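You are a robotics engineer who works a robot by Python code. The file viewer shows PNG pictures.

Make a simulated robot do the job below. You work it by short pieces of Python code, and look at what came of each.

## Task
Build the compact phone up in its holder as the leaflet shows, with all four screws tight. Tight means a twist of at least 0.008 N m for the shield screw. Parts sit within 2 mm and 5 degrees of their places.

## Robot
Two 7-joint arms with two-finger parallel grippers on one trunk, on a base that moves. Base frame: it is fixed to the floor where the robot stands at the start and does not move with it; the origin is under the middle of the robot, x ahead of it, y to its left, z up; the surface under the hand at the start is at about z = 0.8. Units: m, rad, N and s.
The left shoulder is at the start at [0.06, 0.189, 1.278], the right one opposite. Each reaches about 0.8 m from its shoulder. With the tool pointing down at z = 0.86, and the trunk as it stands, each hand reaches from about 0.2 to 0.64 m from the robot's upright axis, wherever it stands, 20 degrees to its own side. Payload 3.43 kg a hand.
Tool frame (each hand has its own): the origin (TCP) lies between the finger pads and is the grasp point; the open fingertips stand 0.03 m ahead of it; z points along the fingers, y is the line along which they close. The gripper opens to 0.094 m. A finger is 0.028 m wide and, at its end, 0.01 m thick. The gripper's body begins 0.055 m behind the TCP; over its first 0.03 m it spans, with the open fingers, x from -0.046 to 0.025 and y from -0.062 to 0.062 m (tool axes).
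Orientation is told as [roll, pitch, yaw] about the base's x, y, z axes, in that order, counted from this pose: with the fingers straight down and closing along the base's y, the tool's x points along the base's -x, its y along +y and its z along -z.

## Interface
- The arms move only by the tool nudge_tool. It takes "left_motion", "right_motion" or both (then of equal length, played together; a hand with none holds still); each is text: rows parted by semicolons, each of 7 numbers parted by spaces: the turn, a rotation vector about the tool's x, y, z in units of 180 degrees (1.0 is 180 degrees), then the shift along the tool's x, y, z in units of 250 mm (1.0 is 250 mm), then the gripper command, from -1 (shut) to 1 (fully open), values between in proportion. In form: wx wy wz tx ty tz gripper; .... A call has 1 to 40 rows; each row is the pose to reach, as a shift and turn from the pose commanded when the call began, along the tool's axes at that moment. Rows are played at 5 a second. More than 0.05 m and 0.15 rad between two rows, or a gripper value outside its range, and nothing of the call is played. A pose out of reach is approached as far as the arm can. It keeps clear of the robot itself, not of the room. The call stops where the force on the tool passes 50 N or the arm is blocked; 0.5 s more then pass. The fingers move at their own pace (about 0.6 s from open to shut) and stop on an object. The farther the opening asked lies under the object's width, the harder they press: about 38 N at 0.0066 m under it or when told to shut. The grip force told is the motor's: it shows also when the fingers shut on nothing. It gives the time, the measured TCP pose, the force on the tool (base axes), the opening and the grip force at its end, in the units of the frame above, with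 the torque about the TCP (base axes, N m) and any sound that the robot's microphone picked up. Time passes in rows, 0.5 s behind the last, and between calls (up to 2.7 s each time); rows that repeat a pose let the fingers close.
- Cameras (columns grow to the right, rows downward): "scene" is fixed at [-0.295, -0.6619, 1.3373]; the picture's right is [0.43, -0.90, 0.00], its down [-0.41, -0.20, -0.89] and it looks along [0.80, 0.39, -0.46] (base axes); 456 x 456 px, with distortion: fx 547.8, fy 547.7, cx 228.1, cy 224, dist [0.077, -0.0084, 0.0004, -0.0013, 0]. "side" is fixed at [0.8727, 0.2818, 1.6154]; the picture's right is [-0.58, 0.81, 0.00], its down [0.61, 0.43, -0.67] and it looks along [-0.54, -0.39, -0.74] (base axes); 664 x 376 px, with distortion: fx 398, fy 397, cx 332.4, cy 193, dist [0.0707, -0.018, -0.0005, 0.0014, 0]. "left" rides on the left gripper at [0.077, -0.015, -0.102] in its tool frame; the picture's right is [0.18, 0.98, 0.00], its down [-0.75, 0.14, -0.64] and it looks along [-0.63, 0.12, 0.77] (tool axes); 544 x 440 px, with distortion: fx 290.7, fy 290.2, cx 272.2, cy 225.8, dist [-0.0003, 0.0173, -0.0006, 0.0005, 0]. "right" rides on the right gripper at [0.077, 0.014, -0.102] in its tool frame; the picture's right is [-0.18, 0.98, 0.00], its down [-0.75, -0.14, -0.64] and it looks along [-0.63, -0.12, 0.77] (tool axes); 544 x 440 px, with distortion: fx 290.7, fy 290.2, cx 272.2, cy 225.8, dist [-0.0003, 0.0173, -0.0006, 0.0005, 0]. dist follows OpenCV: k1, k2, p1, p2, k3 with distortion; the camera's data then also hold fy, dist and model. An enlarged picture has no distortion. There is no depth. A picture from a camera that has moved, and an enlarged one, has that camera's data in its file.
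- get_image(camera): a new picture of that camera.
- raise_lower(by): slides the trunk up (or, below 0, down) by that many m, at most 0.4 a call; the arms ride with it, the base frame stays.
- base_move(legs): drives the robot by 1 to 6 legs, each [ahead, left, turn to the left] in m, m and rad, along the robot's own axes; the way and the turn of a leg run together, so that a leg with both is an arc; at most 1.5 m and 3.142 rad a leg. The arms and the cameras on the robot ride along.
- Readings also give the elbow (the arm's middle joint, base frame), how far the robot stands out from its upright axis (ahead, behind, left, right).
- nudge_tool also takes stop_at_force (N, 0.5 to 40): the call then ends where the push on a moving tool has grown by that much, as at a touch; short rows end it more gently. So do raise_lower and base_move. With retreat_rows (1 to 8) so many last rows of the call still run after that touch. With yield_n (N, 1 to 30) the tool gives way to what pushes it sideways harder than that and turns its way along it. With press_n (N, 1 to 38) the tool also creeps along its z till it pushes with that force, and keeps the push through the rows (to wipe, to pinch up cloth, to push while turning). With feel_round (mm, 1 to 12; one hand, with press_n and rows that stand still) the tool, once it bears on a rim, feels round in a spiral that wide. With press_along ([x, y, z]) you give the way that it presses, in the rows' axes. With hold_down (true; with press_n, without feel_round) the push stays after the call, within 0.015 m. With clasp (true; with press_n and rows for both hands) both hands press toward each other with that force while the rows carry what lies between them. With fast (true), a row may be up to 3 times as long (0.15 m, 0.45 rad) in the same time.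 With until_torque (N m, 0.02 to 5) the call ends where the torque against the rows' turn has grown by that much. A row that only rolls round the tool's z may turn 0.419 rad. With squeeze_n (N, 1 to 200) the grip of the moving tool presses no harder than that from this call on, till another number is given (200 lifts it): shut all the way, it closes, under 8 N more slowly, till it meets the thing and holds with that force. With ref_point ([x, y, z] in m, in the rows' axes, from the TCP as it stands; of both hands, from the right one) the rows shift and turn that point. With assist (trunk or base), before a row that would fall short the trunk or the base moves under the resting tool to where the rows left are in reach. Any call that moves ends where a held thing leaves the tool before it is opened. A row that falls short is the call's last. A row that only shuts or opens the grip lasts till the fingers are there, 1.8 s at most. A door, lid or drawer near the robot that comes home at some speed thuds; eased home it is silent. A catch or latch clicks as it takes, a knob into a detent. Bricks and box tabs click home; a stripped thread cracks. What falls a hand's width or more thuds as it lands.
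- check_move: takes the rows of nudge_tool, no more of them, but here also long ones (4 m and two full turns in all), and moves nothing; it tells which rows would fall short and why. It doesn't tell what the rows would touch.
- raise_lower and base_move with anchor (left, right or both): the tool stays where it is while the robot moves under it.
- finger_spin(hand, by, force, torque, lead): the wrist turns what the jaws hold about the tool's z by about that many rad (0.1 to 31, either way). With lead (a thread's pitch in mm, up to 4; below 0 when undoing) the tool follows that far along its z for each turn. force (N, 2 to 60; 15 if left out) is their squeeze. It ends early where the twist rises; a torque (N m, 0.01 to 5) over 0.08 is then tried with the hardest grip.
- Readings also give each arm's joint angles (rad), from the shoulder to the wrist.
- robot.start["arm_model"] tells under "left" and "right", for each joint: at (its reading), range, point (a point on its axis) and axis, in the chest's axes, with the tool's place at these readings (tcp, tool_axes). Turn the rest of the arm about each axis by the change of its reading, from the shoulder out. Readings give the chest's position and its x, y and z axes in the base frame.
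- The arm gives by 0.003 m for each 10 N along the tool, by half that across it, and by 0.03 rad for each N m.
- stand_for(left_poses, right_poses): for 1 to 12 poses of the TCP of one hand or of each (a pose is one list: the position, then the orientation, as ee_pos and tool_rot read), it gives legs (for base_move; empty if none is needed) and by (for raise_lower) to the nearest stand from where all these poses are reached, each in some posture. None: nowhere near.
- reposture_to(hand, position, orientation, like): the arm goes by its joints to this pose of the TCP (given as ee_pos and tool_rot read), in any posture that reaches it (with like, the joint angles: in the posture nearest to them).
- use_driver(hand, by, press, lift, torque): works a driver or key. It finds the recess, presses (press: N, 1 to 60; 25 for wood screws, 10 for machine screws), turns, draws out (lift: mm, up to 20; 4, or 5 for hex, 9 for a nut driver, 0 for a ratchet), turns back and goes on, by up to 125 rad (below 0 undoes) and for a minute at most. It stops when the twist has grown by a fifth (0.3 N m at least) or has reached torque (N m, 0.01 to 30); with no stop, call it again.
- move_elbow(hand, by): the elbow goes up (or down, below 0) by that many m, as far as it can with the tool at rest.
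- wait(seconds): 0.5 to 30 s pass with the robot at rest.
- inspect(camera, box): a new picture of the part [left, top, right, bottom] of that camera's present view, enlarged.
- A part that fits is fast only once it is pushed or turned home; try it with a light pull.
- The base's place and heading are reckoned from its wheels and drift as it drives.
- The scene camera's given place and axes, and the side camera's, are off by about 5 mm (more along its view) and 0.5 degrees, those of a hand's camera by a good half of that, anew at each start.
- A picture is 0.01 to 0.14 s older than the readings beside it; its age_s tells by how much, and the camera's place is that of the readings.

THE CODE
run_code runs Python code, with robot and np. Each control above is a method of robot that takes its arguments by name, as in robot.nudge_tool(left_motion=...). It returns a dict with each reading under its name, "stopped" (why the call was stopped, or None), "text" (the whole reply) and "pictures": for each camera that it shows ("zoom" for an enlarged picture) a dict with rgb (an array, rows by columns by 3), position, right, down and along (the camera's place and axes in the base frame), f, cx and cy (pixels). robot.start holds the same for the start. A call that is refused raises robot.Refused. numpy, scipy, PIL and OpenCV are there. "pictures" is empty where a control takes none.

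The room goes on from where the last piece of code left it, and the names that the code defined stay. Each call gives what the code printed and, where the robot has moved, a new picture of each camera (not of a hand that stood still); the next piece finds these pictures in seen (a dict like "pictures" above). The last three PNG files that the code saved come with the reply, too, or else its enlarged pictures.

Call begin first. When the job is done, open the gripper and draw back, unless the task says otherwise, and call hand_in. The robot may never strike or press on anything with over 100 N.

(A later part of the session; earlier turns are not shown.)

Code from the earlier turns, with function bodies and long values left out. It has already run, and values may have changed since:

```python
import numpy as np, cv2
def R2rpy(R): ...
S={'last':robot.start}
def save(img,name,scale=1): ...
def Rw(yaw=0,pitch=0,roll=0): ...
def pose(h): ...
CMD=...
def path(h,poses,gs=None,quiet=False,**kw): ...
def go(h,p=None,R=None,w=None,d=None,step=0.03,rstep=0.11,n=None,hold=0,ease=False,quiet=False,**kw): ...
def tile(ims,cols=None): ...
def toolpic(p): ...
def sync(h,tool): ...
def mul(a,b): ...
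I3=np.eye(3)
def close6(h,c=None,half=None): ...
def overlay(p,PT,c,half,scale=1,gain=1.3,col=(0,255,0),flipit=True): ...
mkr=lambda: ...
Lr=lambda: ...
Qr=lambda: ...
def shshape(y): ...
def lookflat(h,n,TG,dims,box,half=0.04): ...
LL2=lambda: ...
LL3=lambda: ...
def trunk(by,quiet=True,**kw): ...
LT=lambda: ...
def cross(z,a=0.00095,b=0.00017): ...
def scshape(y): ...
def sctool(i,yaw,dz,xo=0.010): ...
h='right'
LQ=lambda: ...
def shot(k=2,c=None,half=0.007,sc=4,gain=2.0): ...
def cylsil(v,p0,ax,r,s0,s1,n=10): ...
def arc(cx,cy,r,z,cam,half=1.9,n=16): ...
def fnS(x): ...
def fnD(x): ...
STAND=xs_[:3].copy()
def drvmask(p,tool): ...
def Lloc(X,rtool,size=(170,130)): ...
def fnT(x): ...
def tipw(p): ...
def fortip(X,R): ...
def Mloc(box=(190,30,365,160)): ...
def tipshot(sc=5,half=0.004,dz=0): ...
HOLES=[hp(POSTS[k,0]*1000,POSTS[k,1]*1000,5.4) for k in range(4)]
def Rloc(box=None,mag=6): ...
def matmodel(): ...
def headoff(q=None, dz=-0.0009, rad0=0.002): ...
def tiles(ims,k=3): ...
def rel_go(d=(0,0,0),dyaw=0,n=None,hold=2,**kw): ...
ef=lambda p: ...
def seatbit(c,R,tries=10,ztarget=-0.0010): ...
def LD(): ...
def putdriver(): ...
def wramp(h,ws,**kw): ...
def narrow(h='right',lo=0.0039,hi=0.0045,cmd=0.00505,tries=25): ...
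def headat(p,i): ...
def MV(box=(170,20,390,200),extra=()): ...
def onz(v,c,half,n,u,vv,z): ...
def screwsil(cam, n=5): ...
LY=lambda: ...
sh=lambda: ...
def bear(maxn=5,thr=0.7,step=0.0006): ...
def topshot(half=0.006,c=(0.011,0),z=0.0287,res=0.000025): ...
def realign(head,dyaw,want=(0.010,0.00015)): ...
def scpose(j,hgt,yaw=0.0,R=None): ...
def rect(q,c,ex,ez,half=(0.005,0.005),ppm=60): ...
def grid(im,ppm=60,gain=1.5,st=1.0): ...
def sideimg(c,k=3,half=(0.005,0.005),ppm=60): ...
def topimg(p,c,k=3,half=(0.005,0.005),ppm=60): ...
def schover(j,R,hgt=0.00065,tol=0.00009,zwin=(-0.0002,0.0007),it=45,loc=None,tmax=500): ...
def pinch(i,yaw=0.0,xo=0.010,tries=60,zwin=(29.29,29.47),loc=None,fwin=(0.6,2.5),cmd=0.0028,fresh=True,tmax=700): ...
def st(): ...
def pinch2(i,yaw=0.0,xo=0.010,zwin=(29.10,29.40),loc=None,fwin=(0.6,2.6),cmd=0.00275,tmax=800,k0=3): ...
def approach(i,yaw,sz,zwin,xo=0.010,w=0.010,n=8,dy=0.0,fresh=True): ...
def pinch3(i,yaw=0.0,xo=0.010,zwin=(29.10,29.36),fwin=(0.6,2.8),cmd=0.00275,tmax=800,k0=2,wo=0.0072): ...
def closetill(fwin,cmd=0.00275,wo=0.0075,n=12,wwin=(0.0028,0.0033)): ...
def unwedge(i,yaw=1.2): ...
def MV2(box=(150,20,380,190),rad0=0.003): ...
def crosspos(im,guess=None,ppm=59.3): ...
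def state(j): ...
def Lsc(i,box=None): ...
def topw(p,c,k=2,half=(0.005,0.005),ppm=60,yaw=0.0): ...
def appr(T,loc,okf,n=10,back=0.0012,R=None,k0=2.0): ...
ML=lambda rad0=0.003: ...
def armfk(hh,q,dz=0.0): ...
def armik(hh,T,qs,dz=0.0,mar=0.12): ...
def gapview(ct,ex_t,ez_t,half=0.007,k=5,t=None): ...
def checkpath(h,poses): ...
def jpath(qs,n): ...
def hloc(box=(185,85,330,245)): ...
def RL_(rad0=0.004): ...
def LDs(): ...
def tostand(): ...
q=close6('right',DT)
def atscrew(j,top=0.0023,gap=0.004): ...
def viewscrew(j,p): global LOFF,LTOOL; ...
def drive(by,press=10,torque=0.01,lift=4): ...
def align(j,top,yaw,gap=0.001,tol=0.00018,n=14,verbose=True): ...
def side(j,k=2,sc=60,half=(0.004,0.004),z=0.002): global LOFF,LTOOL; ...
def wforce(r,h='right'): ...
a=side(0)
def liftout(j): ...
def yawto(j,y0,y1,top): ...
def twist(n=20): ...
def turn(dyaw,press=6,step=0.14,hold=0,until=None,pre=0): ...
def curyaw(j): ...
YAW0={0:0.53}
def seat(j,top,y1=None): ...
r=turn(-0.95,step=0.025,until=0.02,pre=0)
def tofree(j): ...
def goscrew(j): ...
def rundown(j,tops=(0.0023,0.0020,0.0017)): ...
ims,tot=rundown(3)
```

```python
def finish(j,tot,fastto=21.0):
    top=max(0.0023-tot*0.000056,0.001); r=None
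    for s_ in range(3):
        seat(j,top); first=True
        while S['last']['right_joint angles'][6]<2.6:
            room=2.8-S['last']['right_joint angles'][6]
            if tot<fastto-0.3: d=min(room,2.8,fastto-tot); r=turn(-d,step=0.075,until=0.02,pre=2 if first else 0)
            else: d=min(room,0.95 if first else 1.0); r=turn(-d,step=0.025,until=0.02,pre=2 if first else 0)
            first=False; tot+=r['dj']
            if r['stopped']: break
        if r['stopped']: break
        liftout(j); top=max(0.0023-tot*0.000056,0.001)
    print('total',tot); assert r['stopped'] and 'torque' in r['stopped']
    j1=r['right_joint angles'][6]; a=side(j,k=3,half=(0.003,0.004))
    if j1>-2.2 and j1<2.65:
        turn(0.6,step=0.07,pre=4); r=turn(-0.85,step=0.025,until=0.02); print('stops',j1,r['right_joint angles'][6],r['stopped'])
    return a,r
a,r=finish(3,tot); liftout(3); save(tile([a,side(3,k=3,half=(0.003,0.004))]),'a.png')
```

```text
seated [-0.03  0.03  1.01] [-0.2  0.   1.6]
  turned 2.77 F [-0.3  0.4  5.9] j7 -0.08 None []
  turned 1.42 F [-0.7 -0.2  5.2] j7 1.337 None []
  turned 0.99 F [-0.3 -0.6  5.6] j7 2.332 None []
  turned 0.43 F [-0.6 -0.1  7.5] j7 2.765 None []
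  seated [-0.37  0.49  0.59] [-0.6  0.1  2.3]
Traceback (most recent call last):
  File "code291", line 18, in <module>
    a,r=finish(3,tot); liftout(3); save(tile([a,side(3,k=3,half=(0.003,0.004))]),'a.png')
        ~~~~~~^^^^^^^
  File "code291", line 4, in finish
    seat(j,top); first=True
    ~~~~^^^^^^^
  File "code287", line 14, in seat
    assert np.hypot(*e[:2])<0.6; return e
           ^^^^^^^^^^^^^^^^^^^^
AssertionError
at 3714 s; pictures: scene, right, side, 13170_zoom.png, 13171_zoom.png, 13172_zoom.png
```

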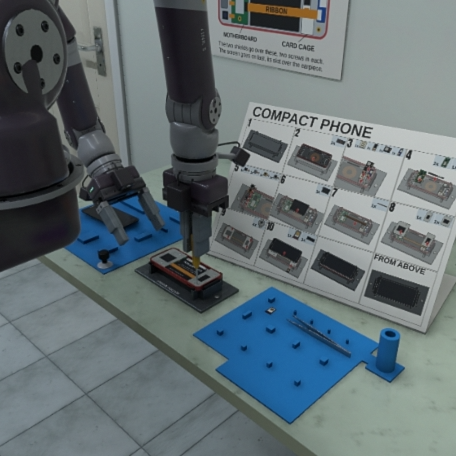

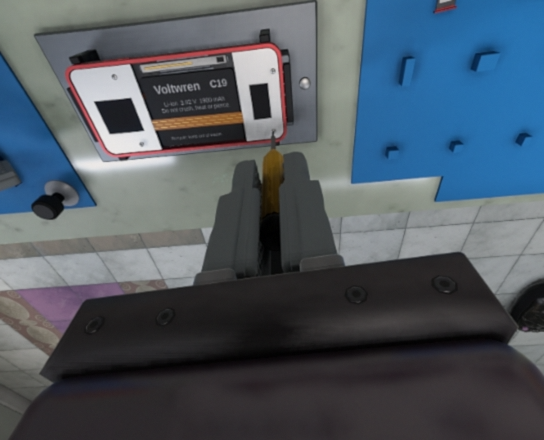

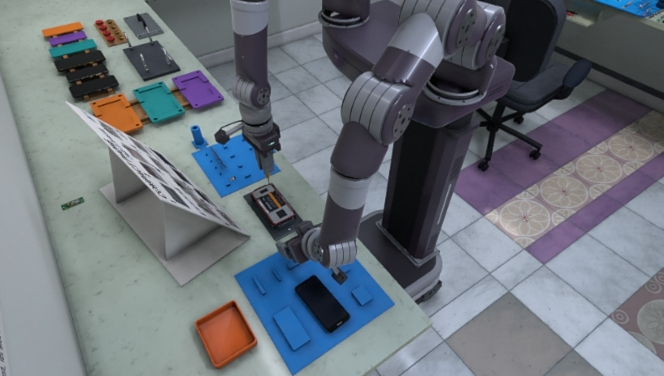

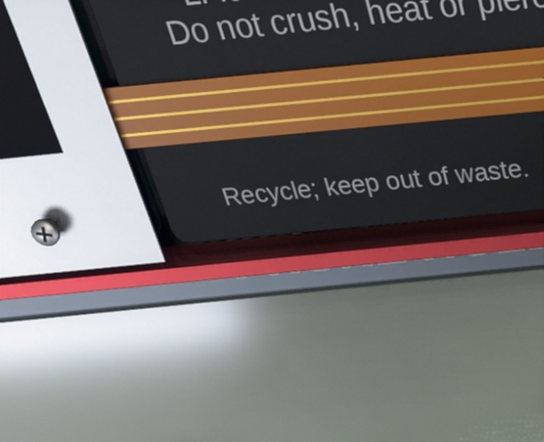

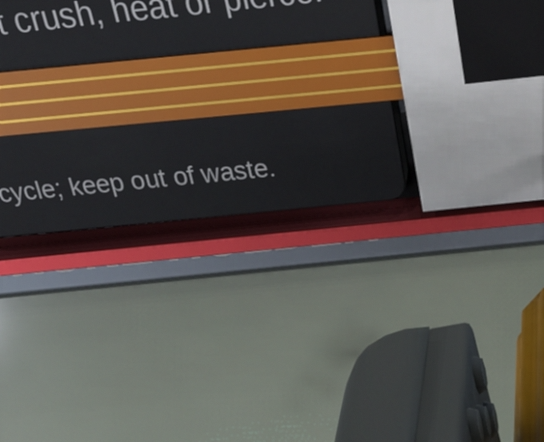

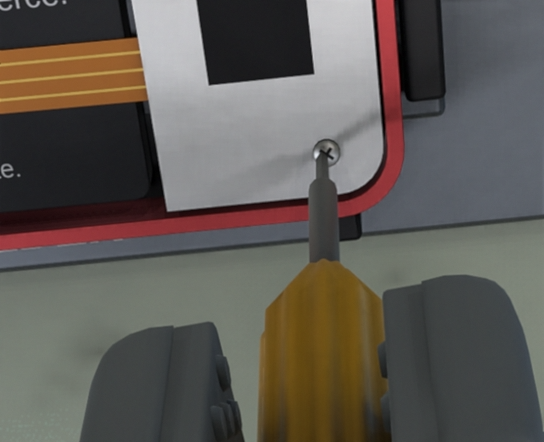

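```python
def seat(j,top,y1=None):
    y0=curyaw(j); y1=YAW0[j]+2.85 if y1 is None else y1
    if abs(y1-y0)>0.1: yawto(j,y0,y1,top)
    for k in range(6):
        p=align(j,top,y1,tol=0.00025,verbose=False)
        r=go(h,n=1,hold=7,quiet=True,press_n=3); p=RL_(0.004); e=(tipw(p)-HOLES[j])*1000; print('  seated',np.round(e,2),np.round(wforce(r),1))
        if np.hypot(*e[:2])<0.45: return e
        liftout(j)
    assert 0
liftout(3)
a,r=finish(3,22.44); liftout(3); save(tile([a,side(3,k=3,half=(0.003,0.004))]),'a.png')
```

```text
seated [-0.49 -0.03 -0.04] [-0.6 -0.1  1.8]
  seated [-0.    0.28  0.55] [0.2 0.1 1.8]
  turned 1.00 F [ 0.7 -0.5  5.5] j7 -1.904 None []
  turned 0.97 F [0.5 0.4 6.4] j7 -0.935 None []
R t=3763 cmd [-20.33 -58.06 926.49] [0.    0.    0.274] rd-cmd [-0.4  0.5 -2.2] F [-0.6  0.5 -0.1] w=12.4 gf=34.0 STOP: stopped in row 40 (right hand): the torque grew by the amount asked; the commanded pose is 
   CMD reset to reading [-20.7 -57.6 924.3]
  turned 0.95 F [-0.6  0.5 -0.1] j7 0.01 stopped in row 40 (right hand): the torque grew by the amount asked; the commanded pose is now the measured one []
total 25.352000000000004
  turned -0.58 F [-1.3  0.3  6.3] j7 -0.567 None []
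R t=3772 cmd [-20.76 -58.02 924.3 ] [0.004 0.012 0.079] rd-cmd [2.7 1.3 1.1] F [-0.4  0.2 -0.9] w=12.4 gf=34.4 STOP: stopped in row 21 (right hand): the torque grew by the amount asked; the commanded pose is 
   CMD reset to reading [-18.1 -56.7 925.4]
  turned 0.47 F [-0.4  0.2 -0.9] j7 -0.099 stopped in row 21 (right hand): the torque grew by the amount asked; the commanded pose is now the measured one []
stops 0.01 -0.099 stopped in row 21 (right hand): the torque grew by the amount asked; the commanded pose is now the measured one
at 3773 s; pictures: scene, right, side, a.png
```

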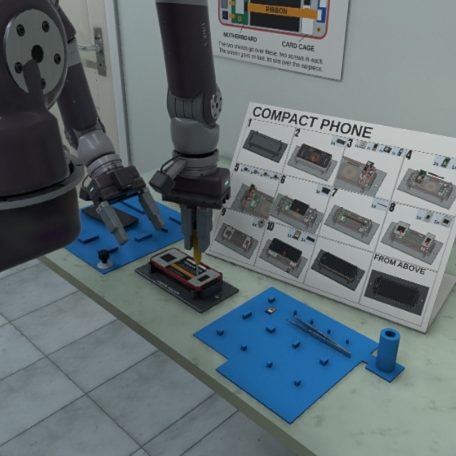

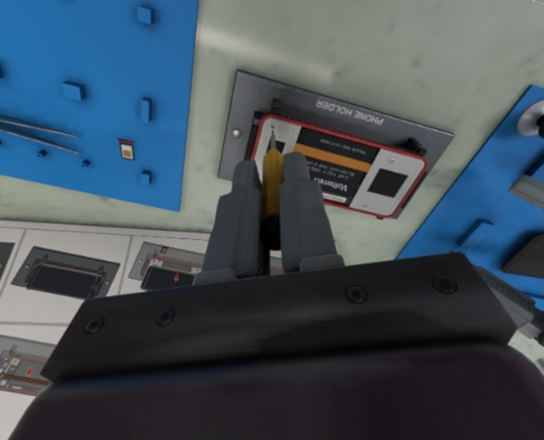

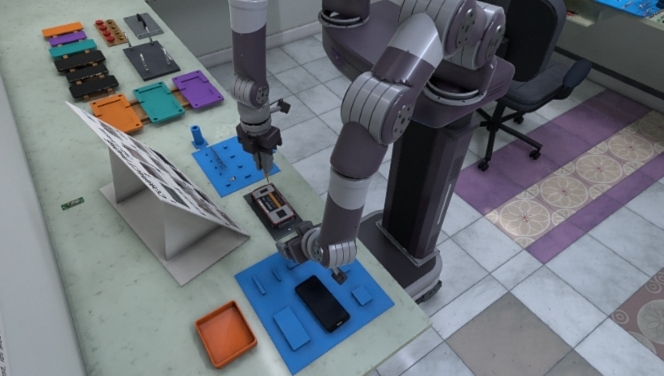

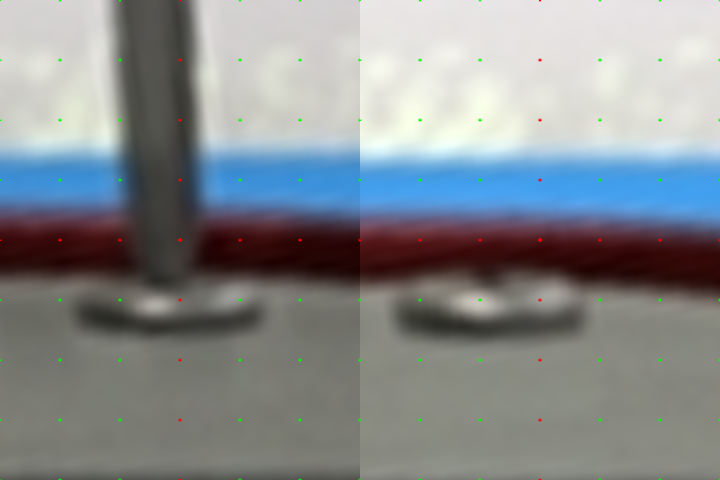

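```python
seat(3,0.0009,y1=curyaw(3)+0.05); print(S['last']['right_joint angles'][6])
r=go(h,n=1,hold=6,quiet=True,press_n=6)
for k in range(2):
    r=turn(-0.48,step=0.012,until=0.02)
    if r['stopped']: break
liftout(3); save(side(3,k=3,half=(0.003,0.004)),'a.png')
```

```text
seated [-0.54 -0.27 -0.73] [-0.5 -0.3  1.8]
  seated [ 0.71 -0.02  0.26] [ 0.3 -0.   1.9]
  seated [-0.11 -0.15  0.06] [ 0.  -0.1  1.9]
-0.162
R t=3797 cmd [-20.33 -58.21 926.35] [0.   0.   0.04] rd-cmd [-0.2 -0.5 -3. ] F [-0.4  0.4  0.3] w=12.4 gf=34.4 STOP: stopped in row 10 (right hand): the torque grew by the amount asked; the commanded pose is 
   CMD reset to reading [-20.6 -58.7 923.3]
  turned 0.07 F [-0.4  0.4  0.3] j7 -0.091 stopped in row 10 (right hand): the torque grew by the amount asked; the commanded pose is now the measured one []
at 3798 s; pictures: scene, side, a.png
```

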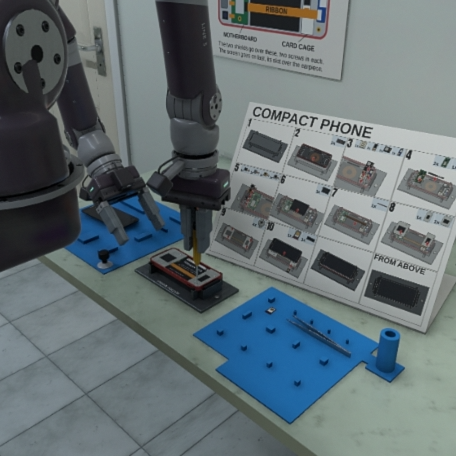

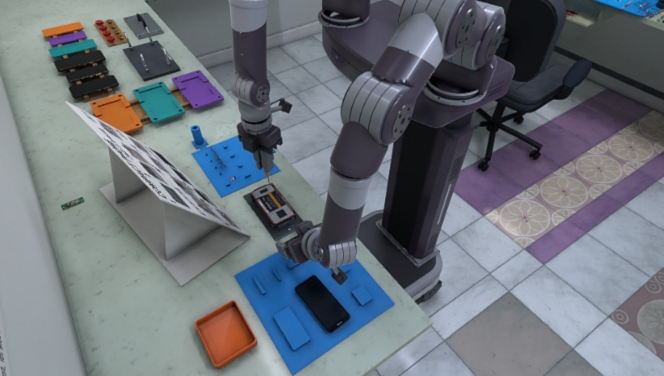

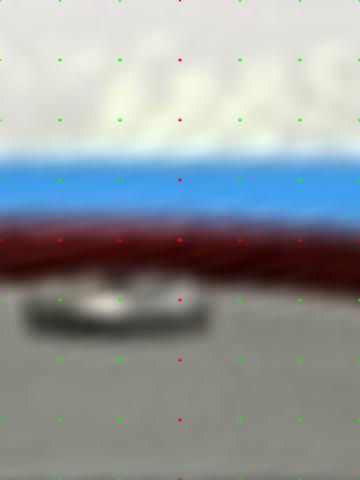

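```python
def finish(j,tot,fastto=22.0):
    top=max(0.0023-tot*0.000056,0.001); r=None
    for s_ in range(3):
        seat(j,top); first=True
        while S['last']['right_joint angles'][6]<2.6:
            room=2.8-S['last']['right_joint angles'][6]
            if tot<fastto-0.3: d=min(room,2.8,fastto-tot); r=turn(-d,step=0.075,until=0.02,pre=2 if first else 0)
            else: d=min(room,0.95 if first else 1.0); r=turn(-d,step=0.025,until=0.02,pre=2 if first else 0)
            first=False; tot+=r['dj']
            if r['stopped']: break
        if r['stopped']: break
        liftout(j); top=max(0.0023-tot*0.000056,0.001)
    print('total',tot); assert r['stopped'] and 'torque' in r['stopped']
    return r['right_joint angles'][6]
def confirm(j):
    j1=S['last']['right_joint angles'][6]; liftout(j); y=curyaw(j)+0.06
    if j1>2.2: y+=np.pi/2
    seat(j,0.0009,y1=y); go(h,n=1,hold=6,quiet=True,press_n=6)
    for k in range(2):
        r=turn(-0.48,step=0.012,until=0.02)
        if r['stopped']: break
    print('stops at',j1,r['right_joint angles'][6]); liftout(j)
yawto(3,curyaw(3),0.0,0.006); p=goscrew(1)
ims,tot=rundown(1); save(tile(ims),'a.png'); print(tot)
```

```text
[ 0.46 -0.29 -0.56] [ 3.5  3.  -0.2]
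[ 0.56 -0.43  0.06] [ 3.1  3.  -0.3]
[-0.24  0.09 -0.2 ] [ 3.4  3.1 -0.2]
  seated [-0.93  0.31  1.46] [-0.2 -0.1  1.7]
  seated [ 0.7  -0.35 -0.65] [ 0.  -0.   0.9]
  seated [-0.19 -0.32  1.48] [-0.1 -0.2  2.1]
  turned 2.82 F [-0.3  0.6  7.1] j7 -0.017 None []
  turned 2.79 F [0.2 0.1 2.5] j7 2.772 None []
  seated [ 0.62  0.37 -0.61] [ 0.1 -0.   1.2]
  seated [-0.15 -0.15  1.17] [-0.1  0.1  2.6]
  turned 2.80 F [-0.1  0.7  6.8] j7 -0.002 None []
R t=3876 cmd [-20.76  34.82 927.45] [ 0.     0.    -2.186] rd-cmd [-1.  -0.5 -2.9] F [0.2 0.1 0. ] w=12.4 gf=34.3 STOP: stopped in row 16 (right hand): the torque grew by the amount asked; the commanded pose is 
   CMD reset to reading [-21.8  34.3 924.6]
  turned 2.05 F [0.2 0.1 0. ] j7 2.049 stopped in row 16 (right hand): the torque grew by the amount asked; the commanded pose is now the measured one []
10.459
at 3878 s; pictures: scene, right, side, a.png
```

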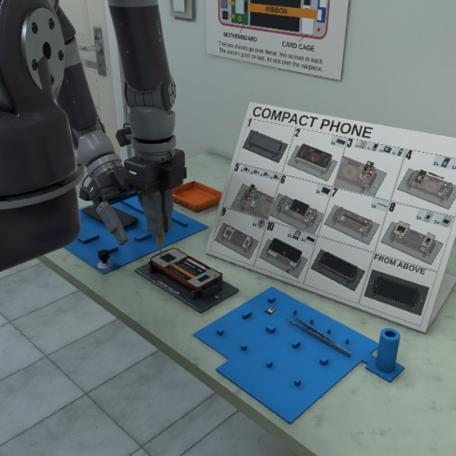

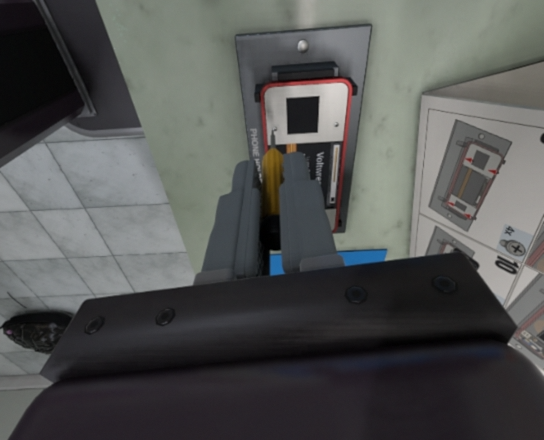

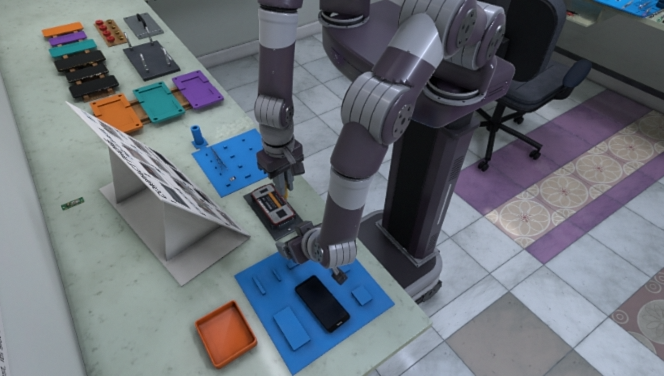

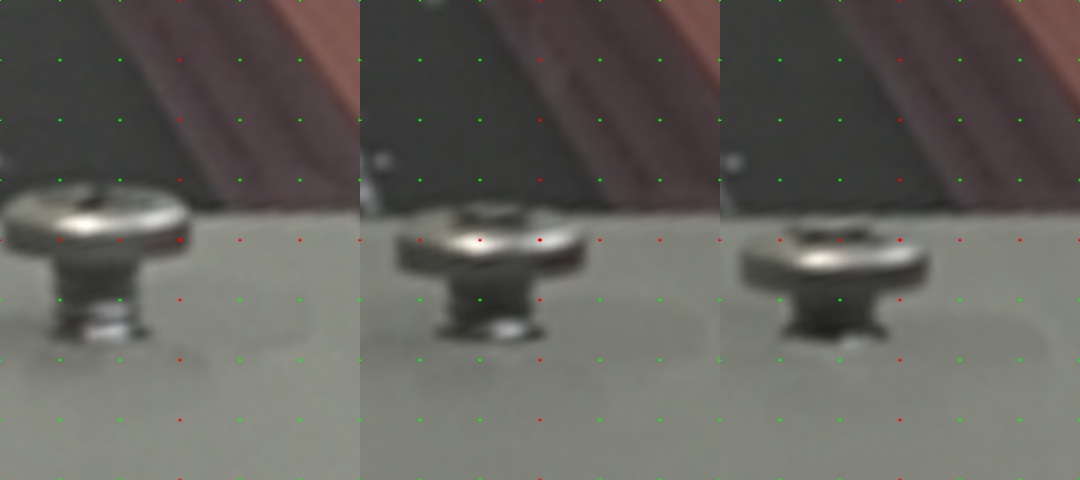

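```python
assert tot>16.5
finish(1,tot); confirm(1); save(side(1,k=3,half=(0.003,0.004)),'a.png')
```

```text
Traceback (most recent call last):
  File "code295", line 1, in <module>
    assert tot>16.5
           ^^^^^^^^
AssertionError
at 3878 s; pictures: none, as the robot has not moved
```

```python
ims,t2=rundown(1,tops=(0.0018,)); tot+=t2; print(tot); assert t2>5.4
finish(1,tot); confirm(1); save(tile(ims+[side(1,k=3,half=(0.003,0.004))]),'a.png')
```

```text
seated [-0.49 -0.28  0.92] [-0.5 -0.4  2.2]
  seated [-0.28 -0.11  0.94] [-0.6 -0.4  2.4]
  turned 2.82 F [0.7 0.2 5.1] j7 -0.007 None []
R t=3906 cmd [-20.76  34.82 927.25] [ 0.     0.    -2.186] rd-cmd [-0.8 -0.2 -3.3] F [-0.2  0.5 -0.2] w=12.4 gf=34.1 STOP: stopped in row 10 (right hand): the torque grew by the amount asked; the commanded pose is 
   CMD reset to reading [-21.5  34.6 923.9]
  turned 1.25 F [-0.2  0.5 -0.2] j7 1.243 stopped in row 10 (right hand): the torque grew by the amount asked; the commanded pose is now the measured one []
14.533
Traceback (most recent call last):
  File "code296", line 1, in <module>
    ims,t2=rundown(1,tops=(0.0018,)); tot+=t2; print(tot); assert t2>5.4
                                                                  ^^^^^^
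AssertionError
at 3907 s; pictures: scene, right, side, 13874_zoom.png, 13875_zoom.png, 13876_zoom.png
```

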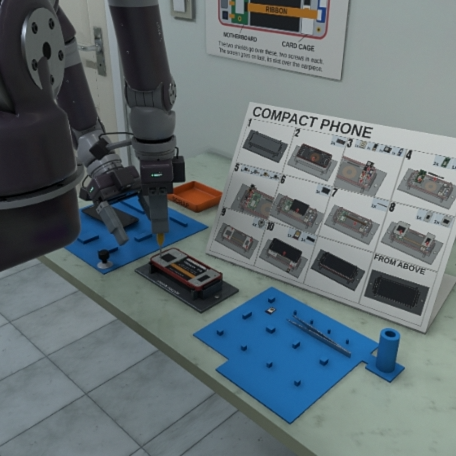

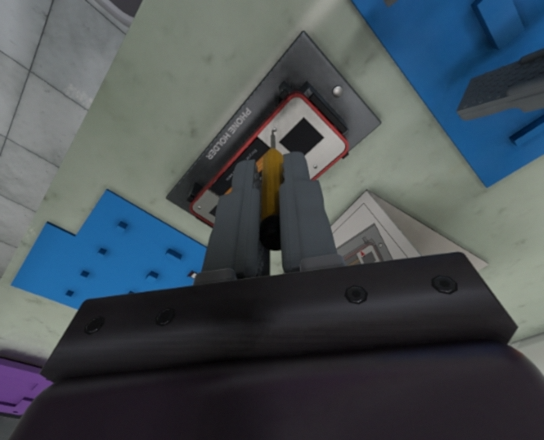

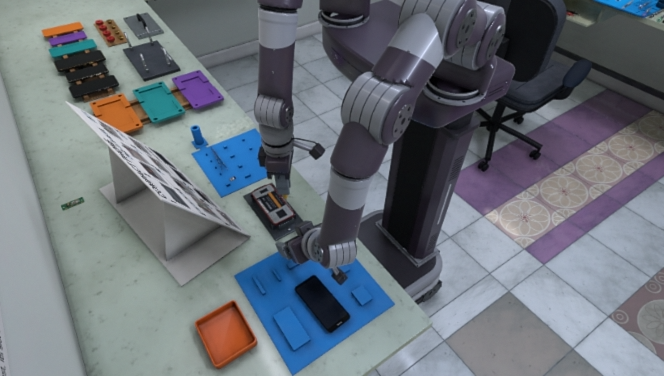

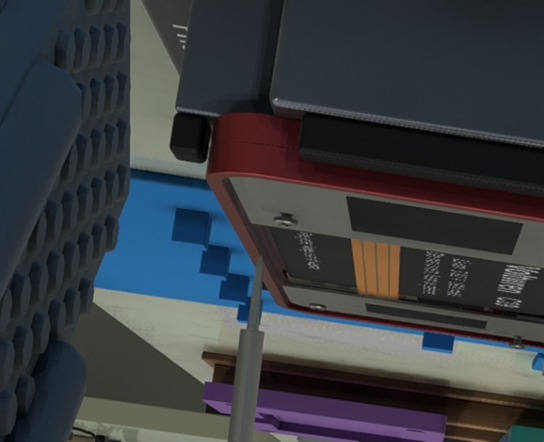

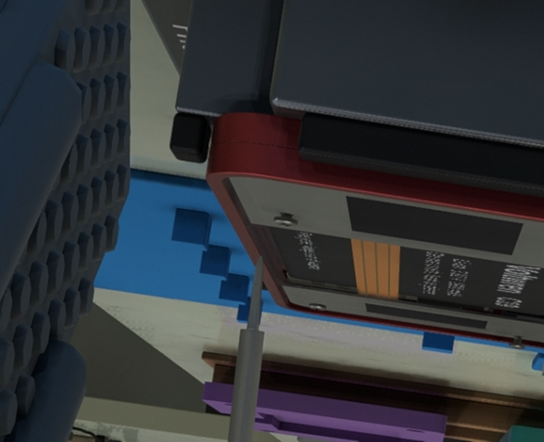

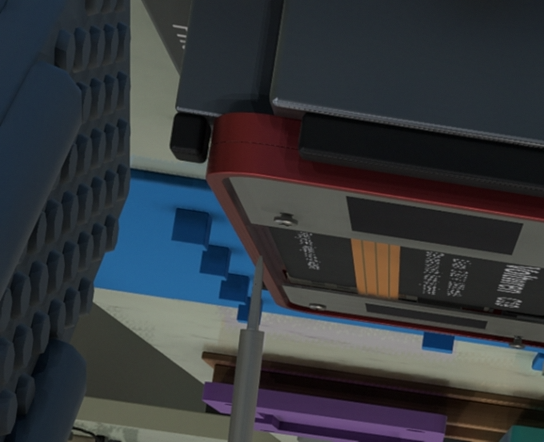

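```python
def finish2(j,tot,fastto=22.0,step=0.075):
    r=None; done=False
    for s_ in range(4):
        top=max(0.0023-tot*0.000056,0.001); seat(j,top); first=True; again=False
        while S['last']['right_joint angles'][6]<2.6:
            room=2.8-S['last']['right_joint angles'][6]
            if again: r=turn(-min(room,0.4),step=0.012,until=0.02,pre=5)
            elif tot<fastto-0.3: d=min(room,2.8,fastto-tot); r=turn(-d,step=step,until=0.02,pre=2 if first else 0)
            else: d=min(room,0.95 if first else 1.0); r=turn(-d,step=0.025,until=0.02,pre=2 if first else 0)
            first=False; tot+=r['dj']
            if r['stopped']:
                print('   stop at total %.2f'%tot)
                if again or tot>24.3: return tot
                again=True
            else: again=False
        liftout(j)
    return None
a=ims[-1]
tot=finish2(1,tot); print(tot); save(tile([a,side(1,k=3,half=(0.003,0.004))]),'a.png')
```

```text
seated [ 0.6   0.23 -0.6 ] [0.3 0.3 1.6]
  seated [-0.25 -0.47  0.79] [-0.5 -0.6  2.1]
  seated [ 0.43  0.21 -0.6 ] [-0.1 -0.6  1.5]
   cam inl 210/661 tool [-21.42  35.87 932.17] [ 0.0074  0.0127 -2.869 ] -cmd [-0.47  0.67 -1.27] [ -3.7 -14.3   0.1]
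Traceback (most recent call last):
  File "code297", line 19, in <module>
    tot=finish2(1,tot); print(tot); save(tile([a,side(1,k=3,half=(0.003,0.004))]),'a.png')
  File "code297", line 4, in finish2
    top=max(0.0023-tot*0.000056,0.001); seat(j,top); first=True; again=False
                                        ~~~~^^^^^^^
  File "code292", line 8, in seat
    liftout(j)
    ~~~~~~~^^^
  File "code285", line 2, in liftout
    go(h,d=[0,0,0.0065],n=2,hold=3,quiet=True); p=RL_(0.005); assert p['q_fit']>0.45; sync(h,p['tool']); return p
                                                                     ^^^^^^^^^^^^^^^
AssertionError
at 3930 s; pictures: scene, right, side, 13986_zoom.png, 13987_zoom.png, 13988_zoom.png
```

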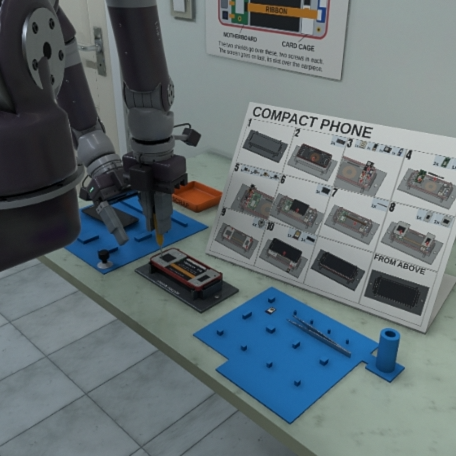

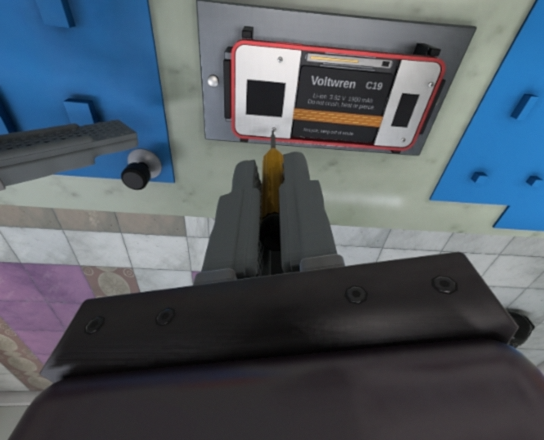

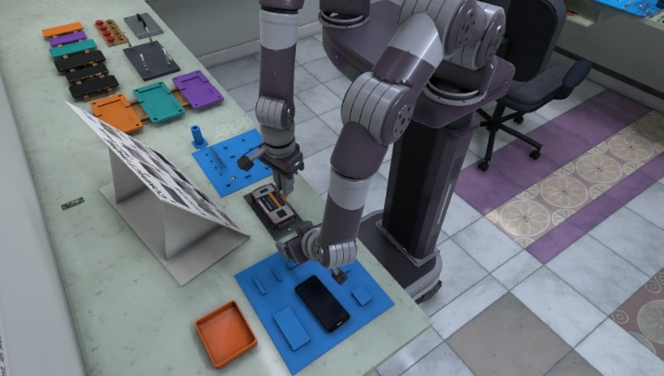

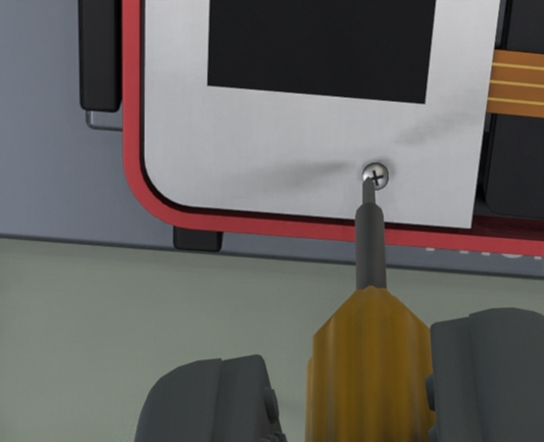

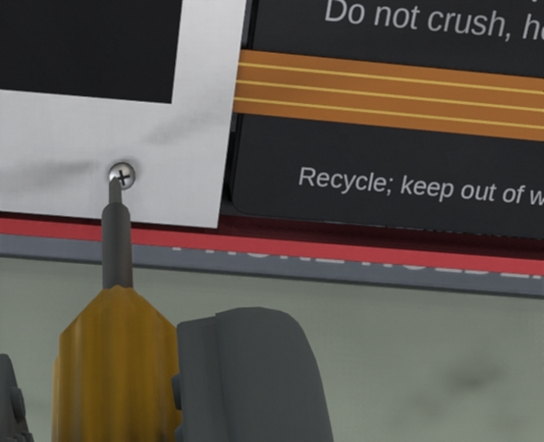

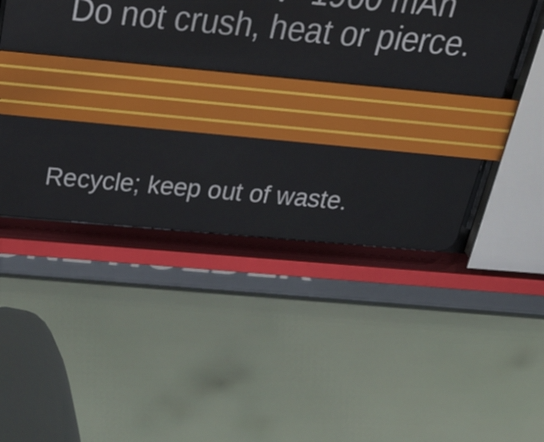

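```python
CMD[h]=pose(h); go(h,d=[0,0,0.002],hold=3,quiet=True); p=RL_(0.006); print(p['q_fit']); assert p['q_fit']>0.5; sync(h,p['tool'])
y=curyaw(1); p=align(1,0.0015,y,gap=0.002,tol=0.0003); print(y,np.round((tipw(p)-HOLES[1])*1000,2),p['q_fit'])
save(tile([side(1,k=4,half=(0.004,0.004),sc=90),grid(topimg(p,HOLES[1]+[0,0,0.0015],half=(0.004,0.004),ppm=90),90,gain=1.4)]),'a.png'); print(sideimg.ex)
```

```text
0.6884498480243161
[[0.79, -0.38, 0.15], [0.25, 0.27, 0.61], [0.08, -0.02, 0.26]]
3.357 [ 0.08 -0.02  3.76] 0.7057926829268293
[-0.9948  0.1018  0.    ]
at 3936 s; pictures: scene, right, side, a.png
```

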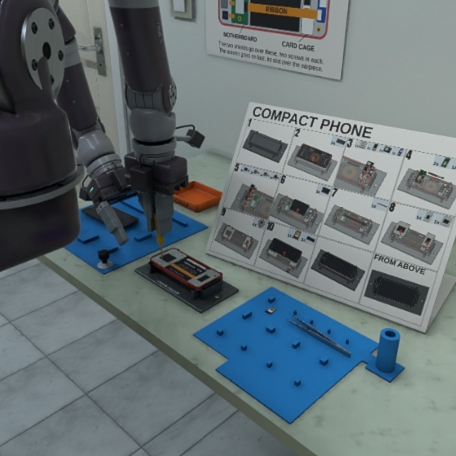

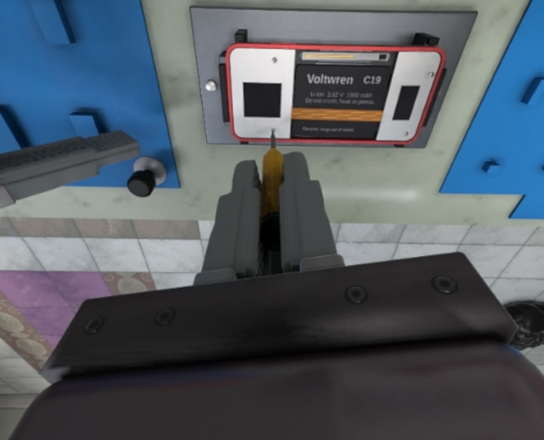

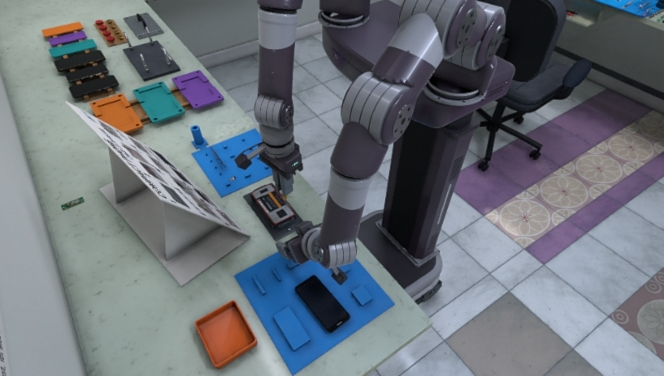

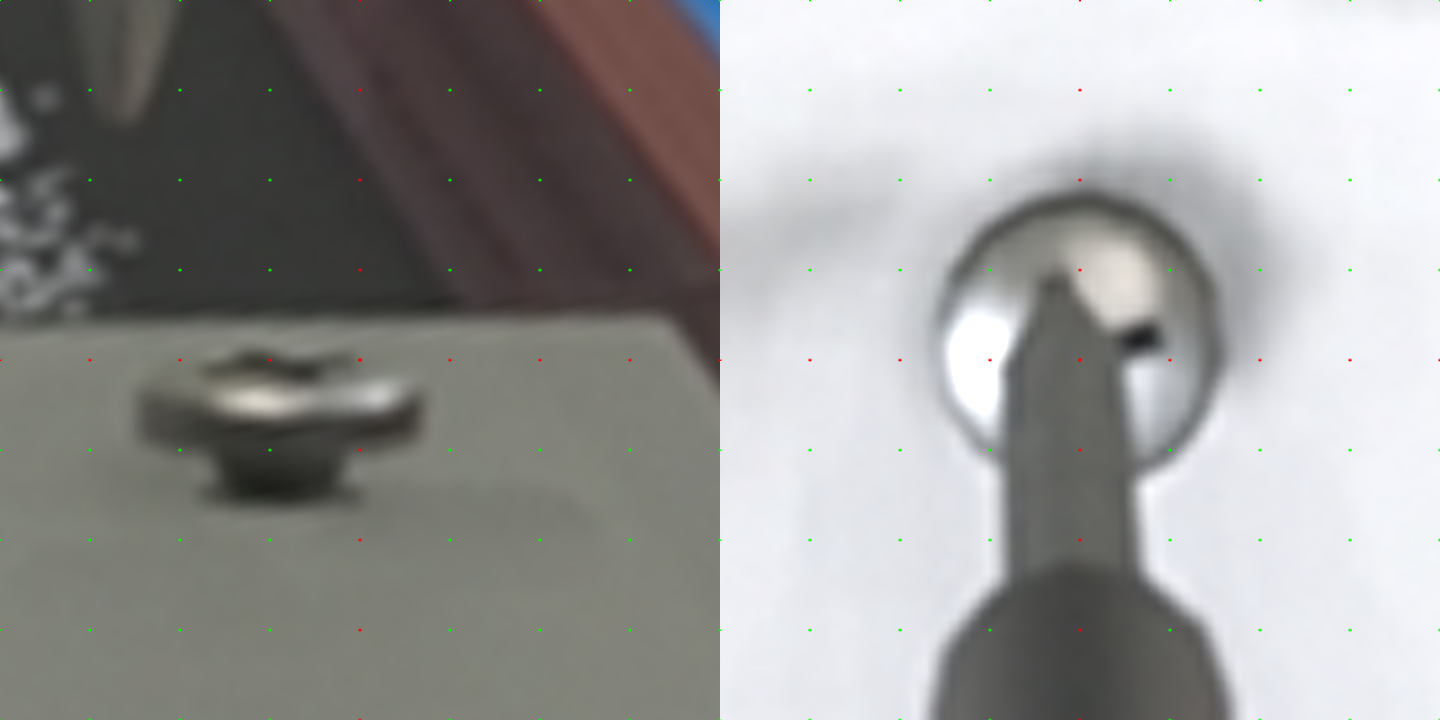

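```python
DT=np.array([0.0024,0.00015,0.0926])
def yellowend():
    q=toolpic(close6('right',np.array([0,0,0.064]))); im=rect(q,np.array([0,0,0.064]),np.array([0,1.0,0]),np.array([1.0,0,0]),(0.003,0.006),40)
    y=(im[...,0]+im[...,1])/2-im[...,2]; y=y/np.maximum(im.sum(2),30); pr=y[:,100:140].mean(1); th=0.5*np.percentile(pr[-60:],50)
    i=np.where(pr>th)[0].min(); return (240-i)/40
print('yellow',yellowend(),yellowend())
go(h,d=[0,0,0.004],quiet=True); yawto(1,curyaw(1),0.0,0.008); print('yellow',yellowend())
def tostand(R):
    X=mul(CMD[h],(DT,I3))[0]; go(h,d=[0,0,max(0.0,0.887-X[2])],step=0.015,quiet=True)
    T=fortip(np.r_[STAND[:2],0.8045],R)
    go(h,T[0]+[0,0,0.082],T[1],step=0.02,hold=4,quiet=True)
    p=LDs(); print(p['q_fit'],np.round((p['tool'][0]-CMD[h][0])*1000,2)); assert p['q_fit']>0.42; sync(h,p['tool'])
    go(h,T[0]+[0,0,0.036],T[1],step=0.008,hold=4,quiet=True,stop_at_force=6); p=LDs(); assert p['q_fit']>0.42; e=p['tool'][0]-CMD[h][0]; print(np.round(e*1000,2)); CMD[h]=(CMD[h][0]+0.7*e,CMD[h][1])
    r=go(h,T[0]+[0,0,0.002],T[1],step=0.003,hold=3,stop_at_force=6,quiet=True); assert not r['stopped']
    for k in range(7):
        r=go(h,d=[0,0,-0.0008],n=1,hold=3,quiet=True); F=wforce(r)
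        if F[2]>0.8: break
    p=LDs(); print(k,np.round(F,1),'tip',np.round(tipw(p)*1000,2),p['q_fit']); return p
def regrip(R):
    p=tostand(R); Xt=tipw(p)
    wramp(h,[0.020]*4); p=LDs(); sync(h,(p['tool'][0],CMD[h][1]))
    Tg=(np.array([Xt[0],Xt[1],0.8975]),Rw(0))
    for k in range(6):
        go(h,*Tg,n=2,hold=3,quiet=True) if k==0 else path(h,[(Tg[0]+[0,0,0.002],Tg[1])]*2+[Tg]*5,quiet=True)
        p=LDs(); e=(mul(p['tool'],(np.array([0,0,0.093]),I3))[0]-Xt); print(np.round(e*1000,2)); e[2]=0; CMD[h]=(CMD[h][0]+e/(k+1.5),CMD[h][1])
        if abs(e[0])<0.0002 and k>0: break
    r=wramp(h,[0.0115]*4); r=wramp(h,[0.0]*5); print(r[h+'_gripper_width'],r[h+'_gripper_force'],np.round(wforce(r),1))
    r=go(h,d=[0,0,0.085],step=0.008,hold=3,stop_at_force=8)
regrip(Rw(0,-0.024)); print('yellow',yellowend())
q=close6('right',DT); save(tile([overlay(toolpic(q),(np.array([DT,[0,0,0.0926]]),),np.array([0,0,0.093]),0.004,10,gain=1.5)]),'a.png')
```

```text
yellow 2.0 1.975
Traceback (most recent call last):
  File "code299", line 7, in <module>
    go(h,d=[0,0,0.004],quiet=True); yawto(1,curyaw(1),0.0,0.008); print('yellow',yellowend())
                                    ~~~~~^^^^^^^^^^^^^^^^^^^^^^^
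  File "code285", line 6, in yawto
    ps=[fortip(X,Rw(y)) for y in ys[c:c+20]]; r=path(h,ps+([ps[-1]]*3 if c+20>=n else []),quiet=True); assert not r['stopped']
                                                ~~~~^^^^^^^^^^^^^^^^^^^^^^^^^^^^^^^^^^^^^^^^^^^^^^^^^
  File "code19", line 21, in path
    r=upd(robot.nudge_tool(**{h+'_motion':'; '.join(' '.join('%.7f'%x for x in q) for q in rows)},**kw))
          ~~~~~~~~~~~~~~~~^^^^^^^^^^^^^^^^^^^^^^^^^^^^^^^^^^^^^^^^^^^^^^^^^^^^^^^^^^^^^^^^^^^^^^^^^^^^^
Refused: row 1 steps farther than a row can; nothing moved
at 3937 s; pictures: scene, right, side, 14038_zoom.png, 14039_zoom.png
```

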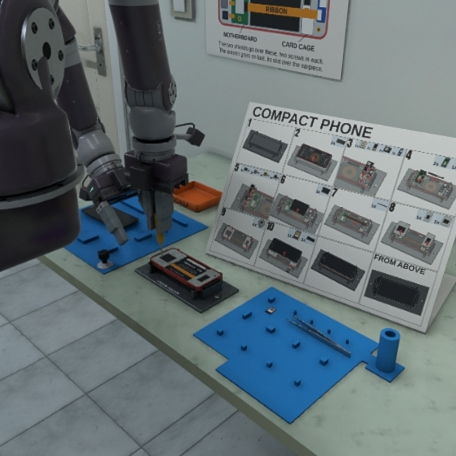

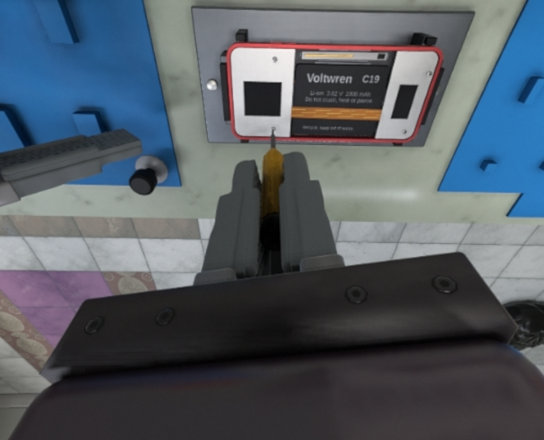

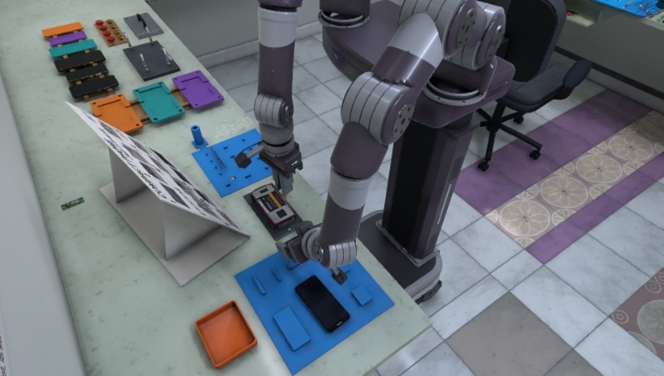

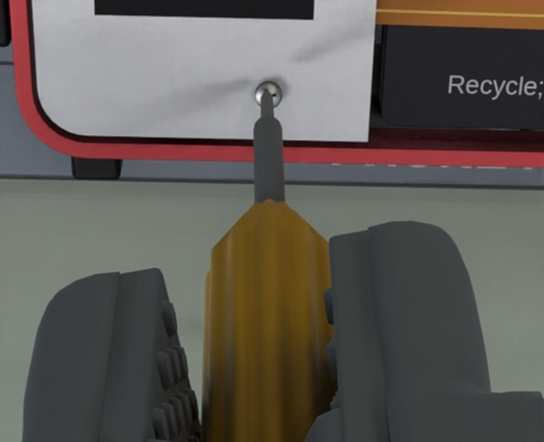

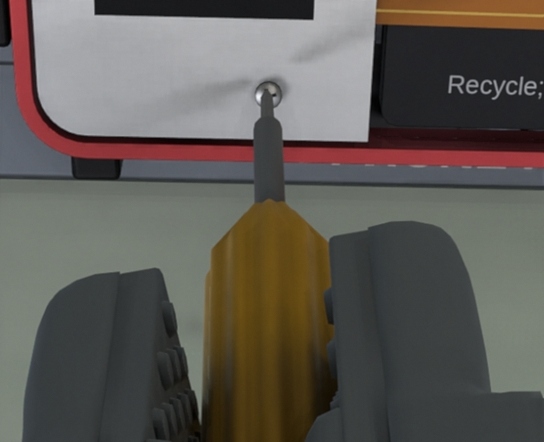

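```python
def curyaw(j):
    y=YAW0[j]-S['last']['right_joint angles'][6]; yc=R2rpy(CMD[h][1])[2]
    return y+((yc-y+np.pi)%(2*np.pi)-np.pi)
def yawto(j,y0,y1,top):
    X=HOLES[j]+[0,0,top+0.004]; n=max(1,int(np.ceil(abs(y1-y0)/0.13))); ys=np.linspace(y0,y1,n+1)[1:]
    for c in range(0,n,22):
        ps=[fortip(X,Rw(y)) for y in ys[c:c+22]]; r=path(h,ps+([ps[-1]]*3 if c+22>=n else []),quiet=True); assert not r['stopped']
    p=RL_(0.005); assert p['q_fit']>0.45; sync(h,p['tool']); return p
yawto(1,curyaw(1),0.0,0.008); print('yellow',yellowend())
def tostand(R):
    X=mul(CMD[h],(DT,I3))[0]; go(h,d=[0,0,max(0.0,0.887-X[2])],step=0.015,quiet=True)
    T=fortip(np.r_[STAND[:2],0.8045],R)
    go(h,T[0]+[0,0,0.082],T[1],step=0.02,hold=4,quiet=True)
    p=LDs(); print(p['q_fit'],np.round((p['tool'][0]-CMD[h][0])*1000,2)); assert p['q_fit']>0.42; sync(h,p['tool'])
    go(h,T[0]+[0,0,0.036],T[1],step=0.008,hold=4,quiet=True,stop_at_force=6); p=LDs(); assert p['q_fit']>0.42; e=p['tool'][0]-CMD[h][0]; print(np.round(e*1000,2)); CMD[h]=(CMD[h][0]+0.7*e,CMD[h][1])
    r=go(h,T[0]+[0,0,0.002],T[1],step=0.003,hold=3,stop_at_force=6,quiet=True); assert not r['stopped']
    for k in range(7):
        r=go(h,d=[0,0,-0.0008],n=1,hold=3,quiet=True); F=wforce(r)
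        if F[2]>0.8: break
    p=LDs(); print(k,np.round(F,1),'tip',np.round(tipw(p)*1000,2),p['q_fit']); return p
def regrip(R):
    p=tostand(R); Xt=tipw(p)
    wramp(h,[0.020]*4); p=LDs(); sync(h,p['tool'])
    Tg=(np.array([Xt[0],Xt[1],0.8975]),Rw(0))
    for k in range(6):
        go(h,*Tg,n=2,hold=3,quiet=True) if k==0 else path(h,[(Tg[0]+[0,0,0.002],Tg[1])]*2+[Tg]*5,quiet=True)
        p=LDs(); e=(mul(p['tool'],(np.array([0,0,0.093]),I3))[0]-Xt); print(np.round(e*1000,2)); e[2]=0; CMD[h]=(CMD[h][0]+e/(k+1.5),CMD[h][1])
        if abs(e[0])<0.0002 and k>0: break
    r=wramp(h,[0.0115]*4); r=wramp(h,[0.0]*5); print(r[h+'_gripper_width'],r[h+'_gripper_force'],np.round(wforce(r),1))
    r=go(h,d=[0,0,0.085],step=0.008,hold=3,stop_at_force=8)
regrip(Rw(0,-0.024)); print('yellow',yellowend())
q=close6('right',DT); save(tile([overlay(toolpic(q),(np.array([DT,[0,0,0.0926]]),),np.array([0,0,0.093]),0.004,10,gain=1.5)]),'a.png')
```

```text
yellow 2.05
0.5340909090909091 [-0.58 -0.77 -1.76]
[ 0.58 -0.18 -0.45]
0 [-2.7  0.1  1.4] tip [  56.85 -364.74  807.17] 0.5384615384615384
   cam inl 12/31 tool [  57.87 -364.77  900.42] [ 0.0011 -0.0241  0.0049] -cmd [2.46 1.69 2.09] [ 1.1 -0.1  5. ]
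[ 0.11  0.05 -2.43]
[ 0.2   0.16 -2.95]
0.0128 38.2 [-0.5 -0.5  0.1]
R t=3967 cmd [  56.93 -364.68  982.5 ] [0. 0. 0.] rd-cmd [-3.2 -1.7 -2.8] F [-0.3  0.  -0.3] w=12.8 gf=37.9  
yellow 0.725
at 3967 s; pictures: scene, right, side, a.png
```

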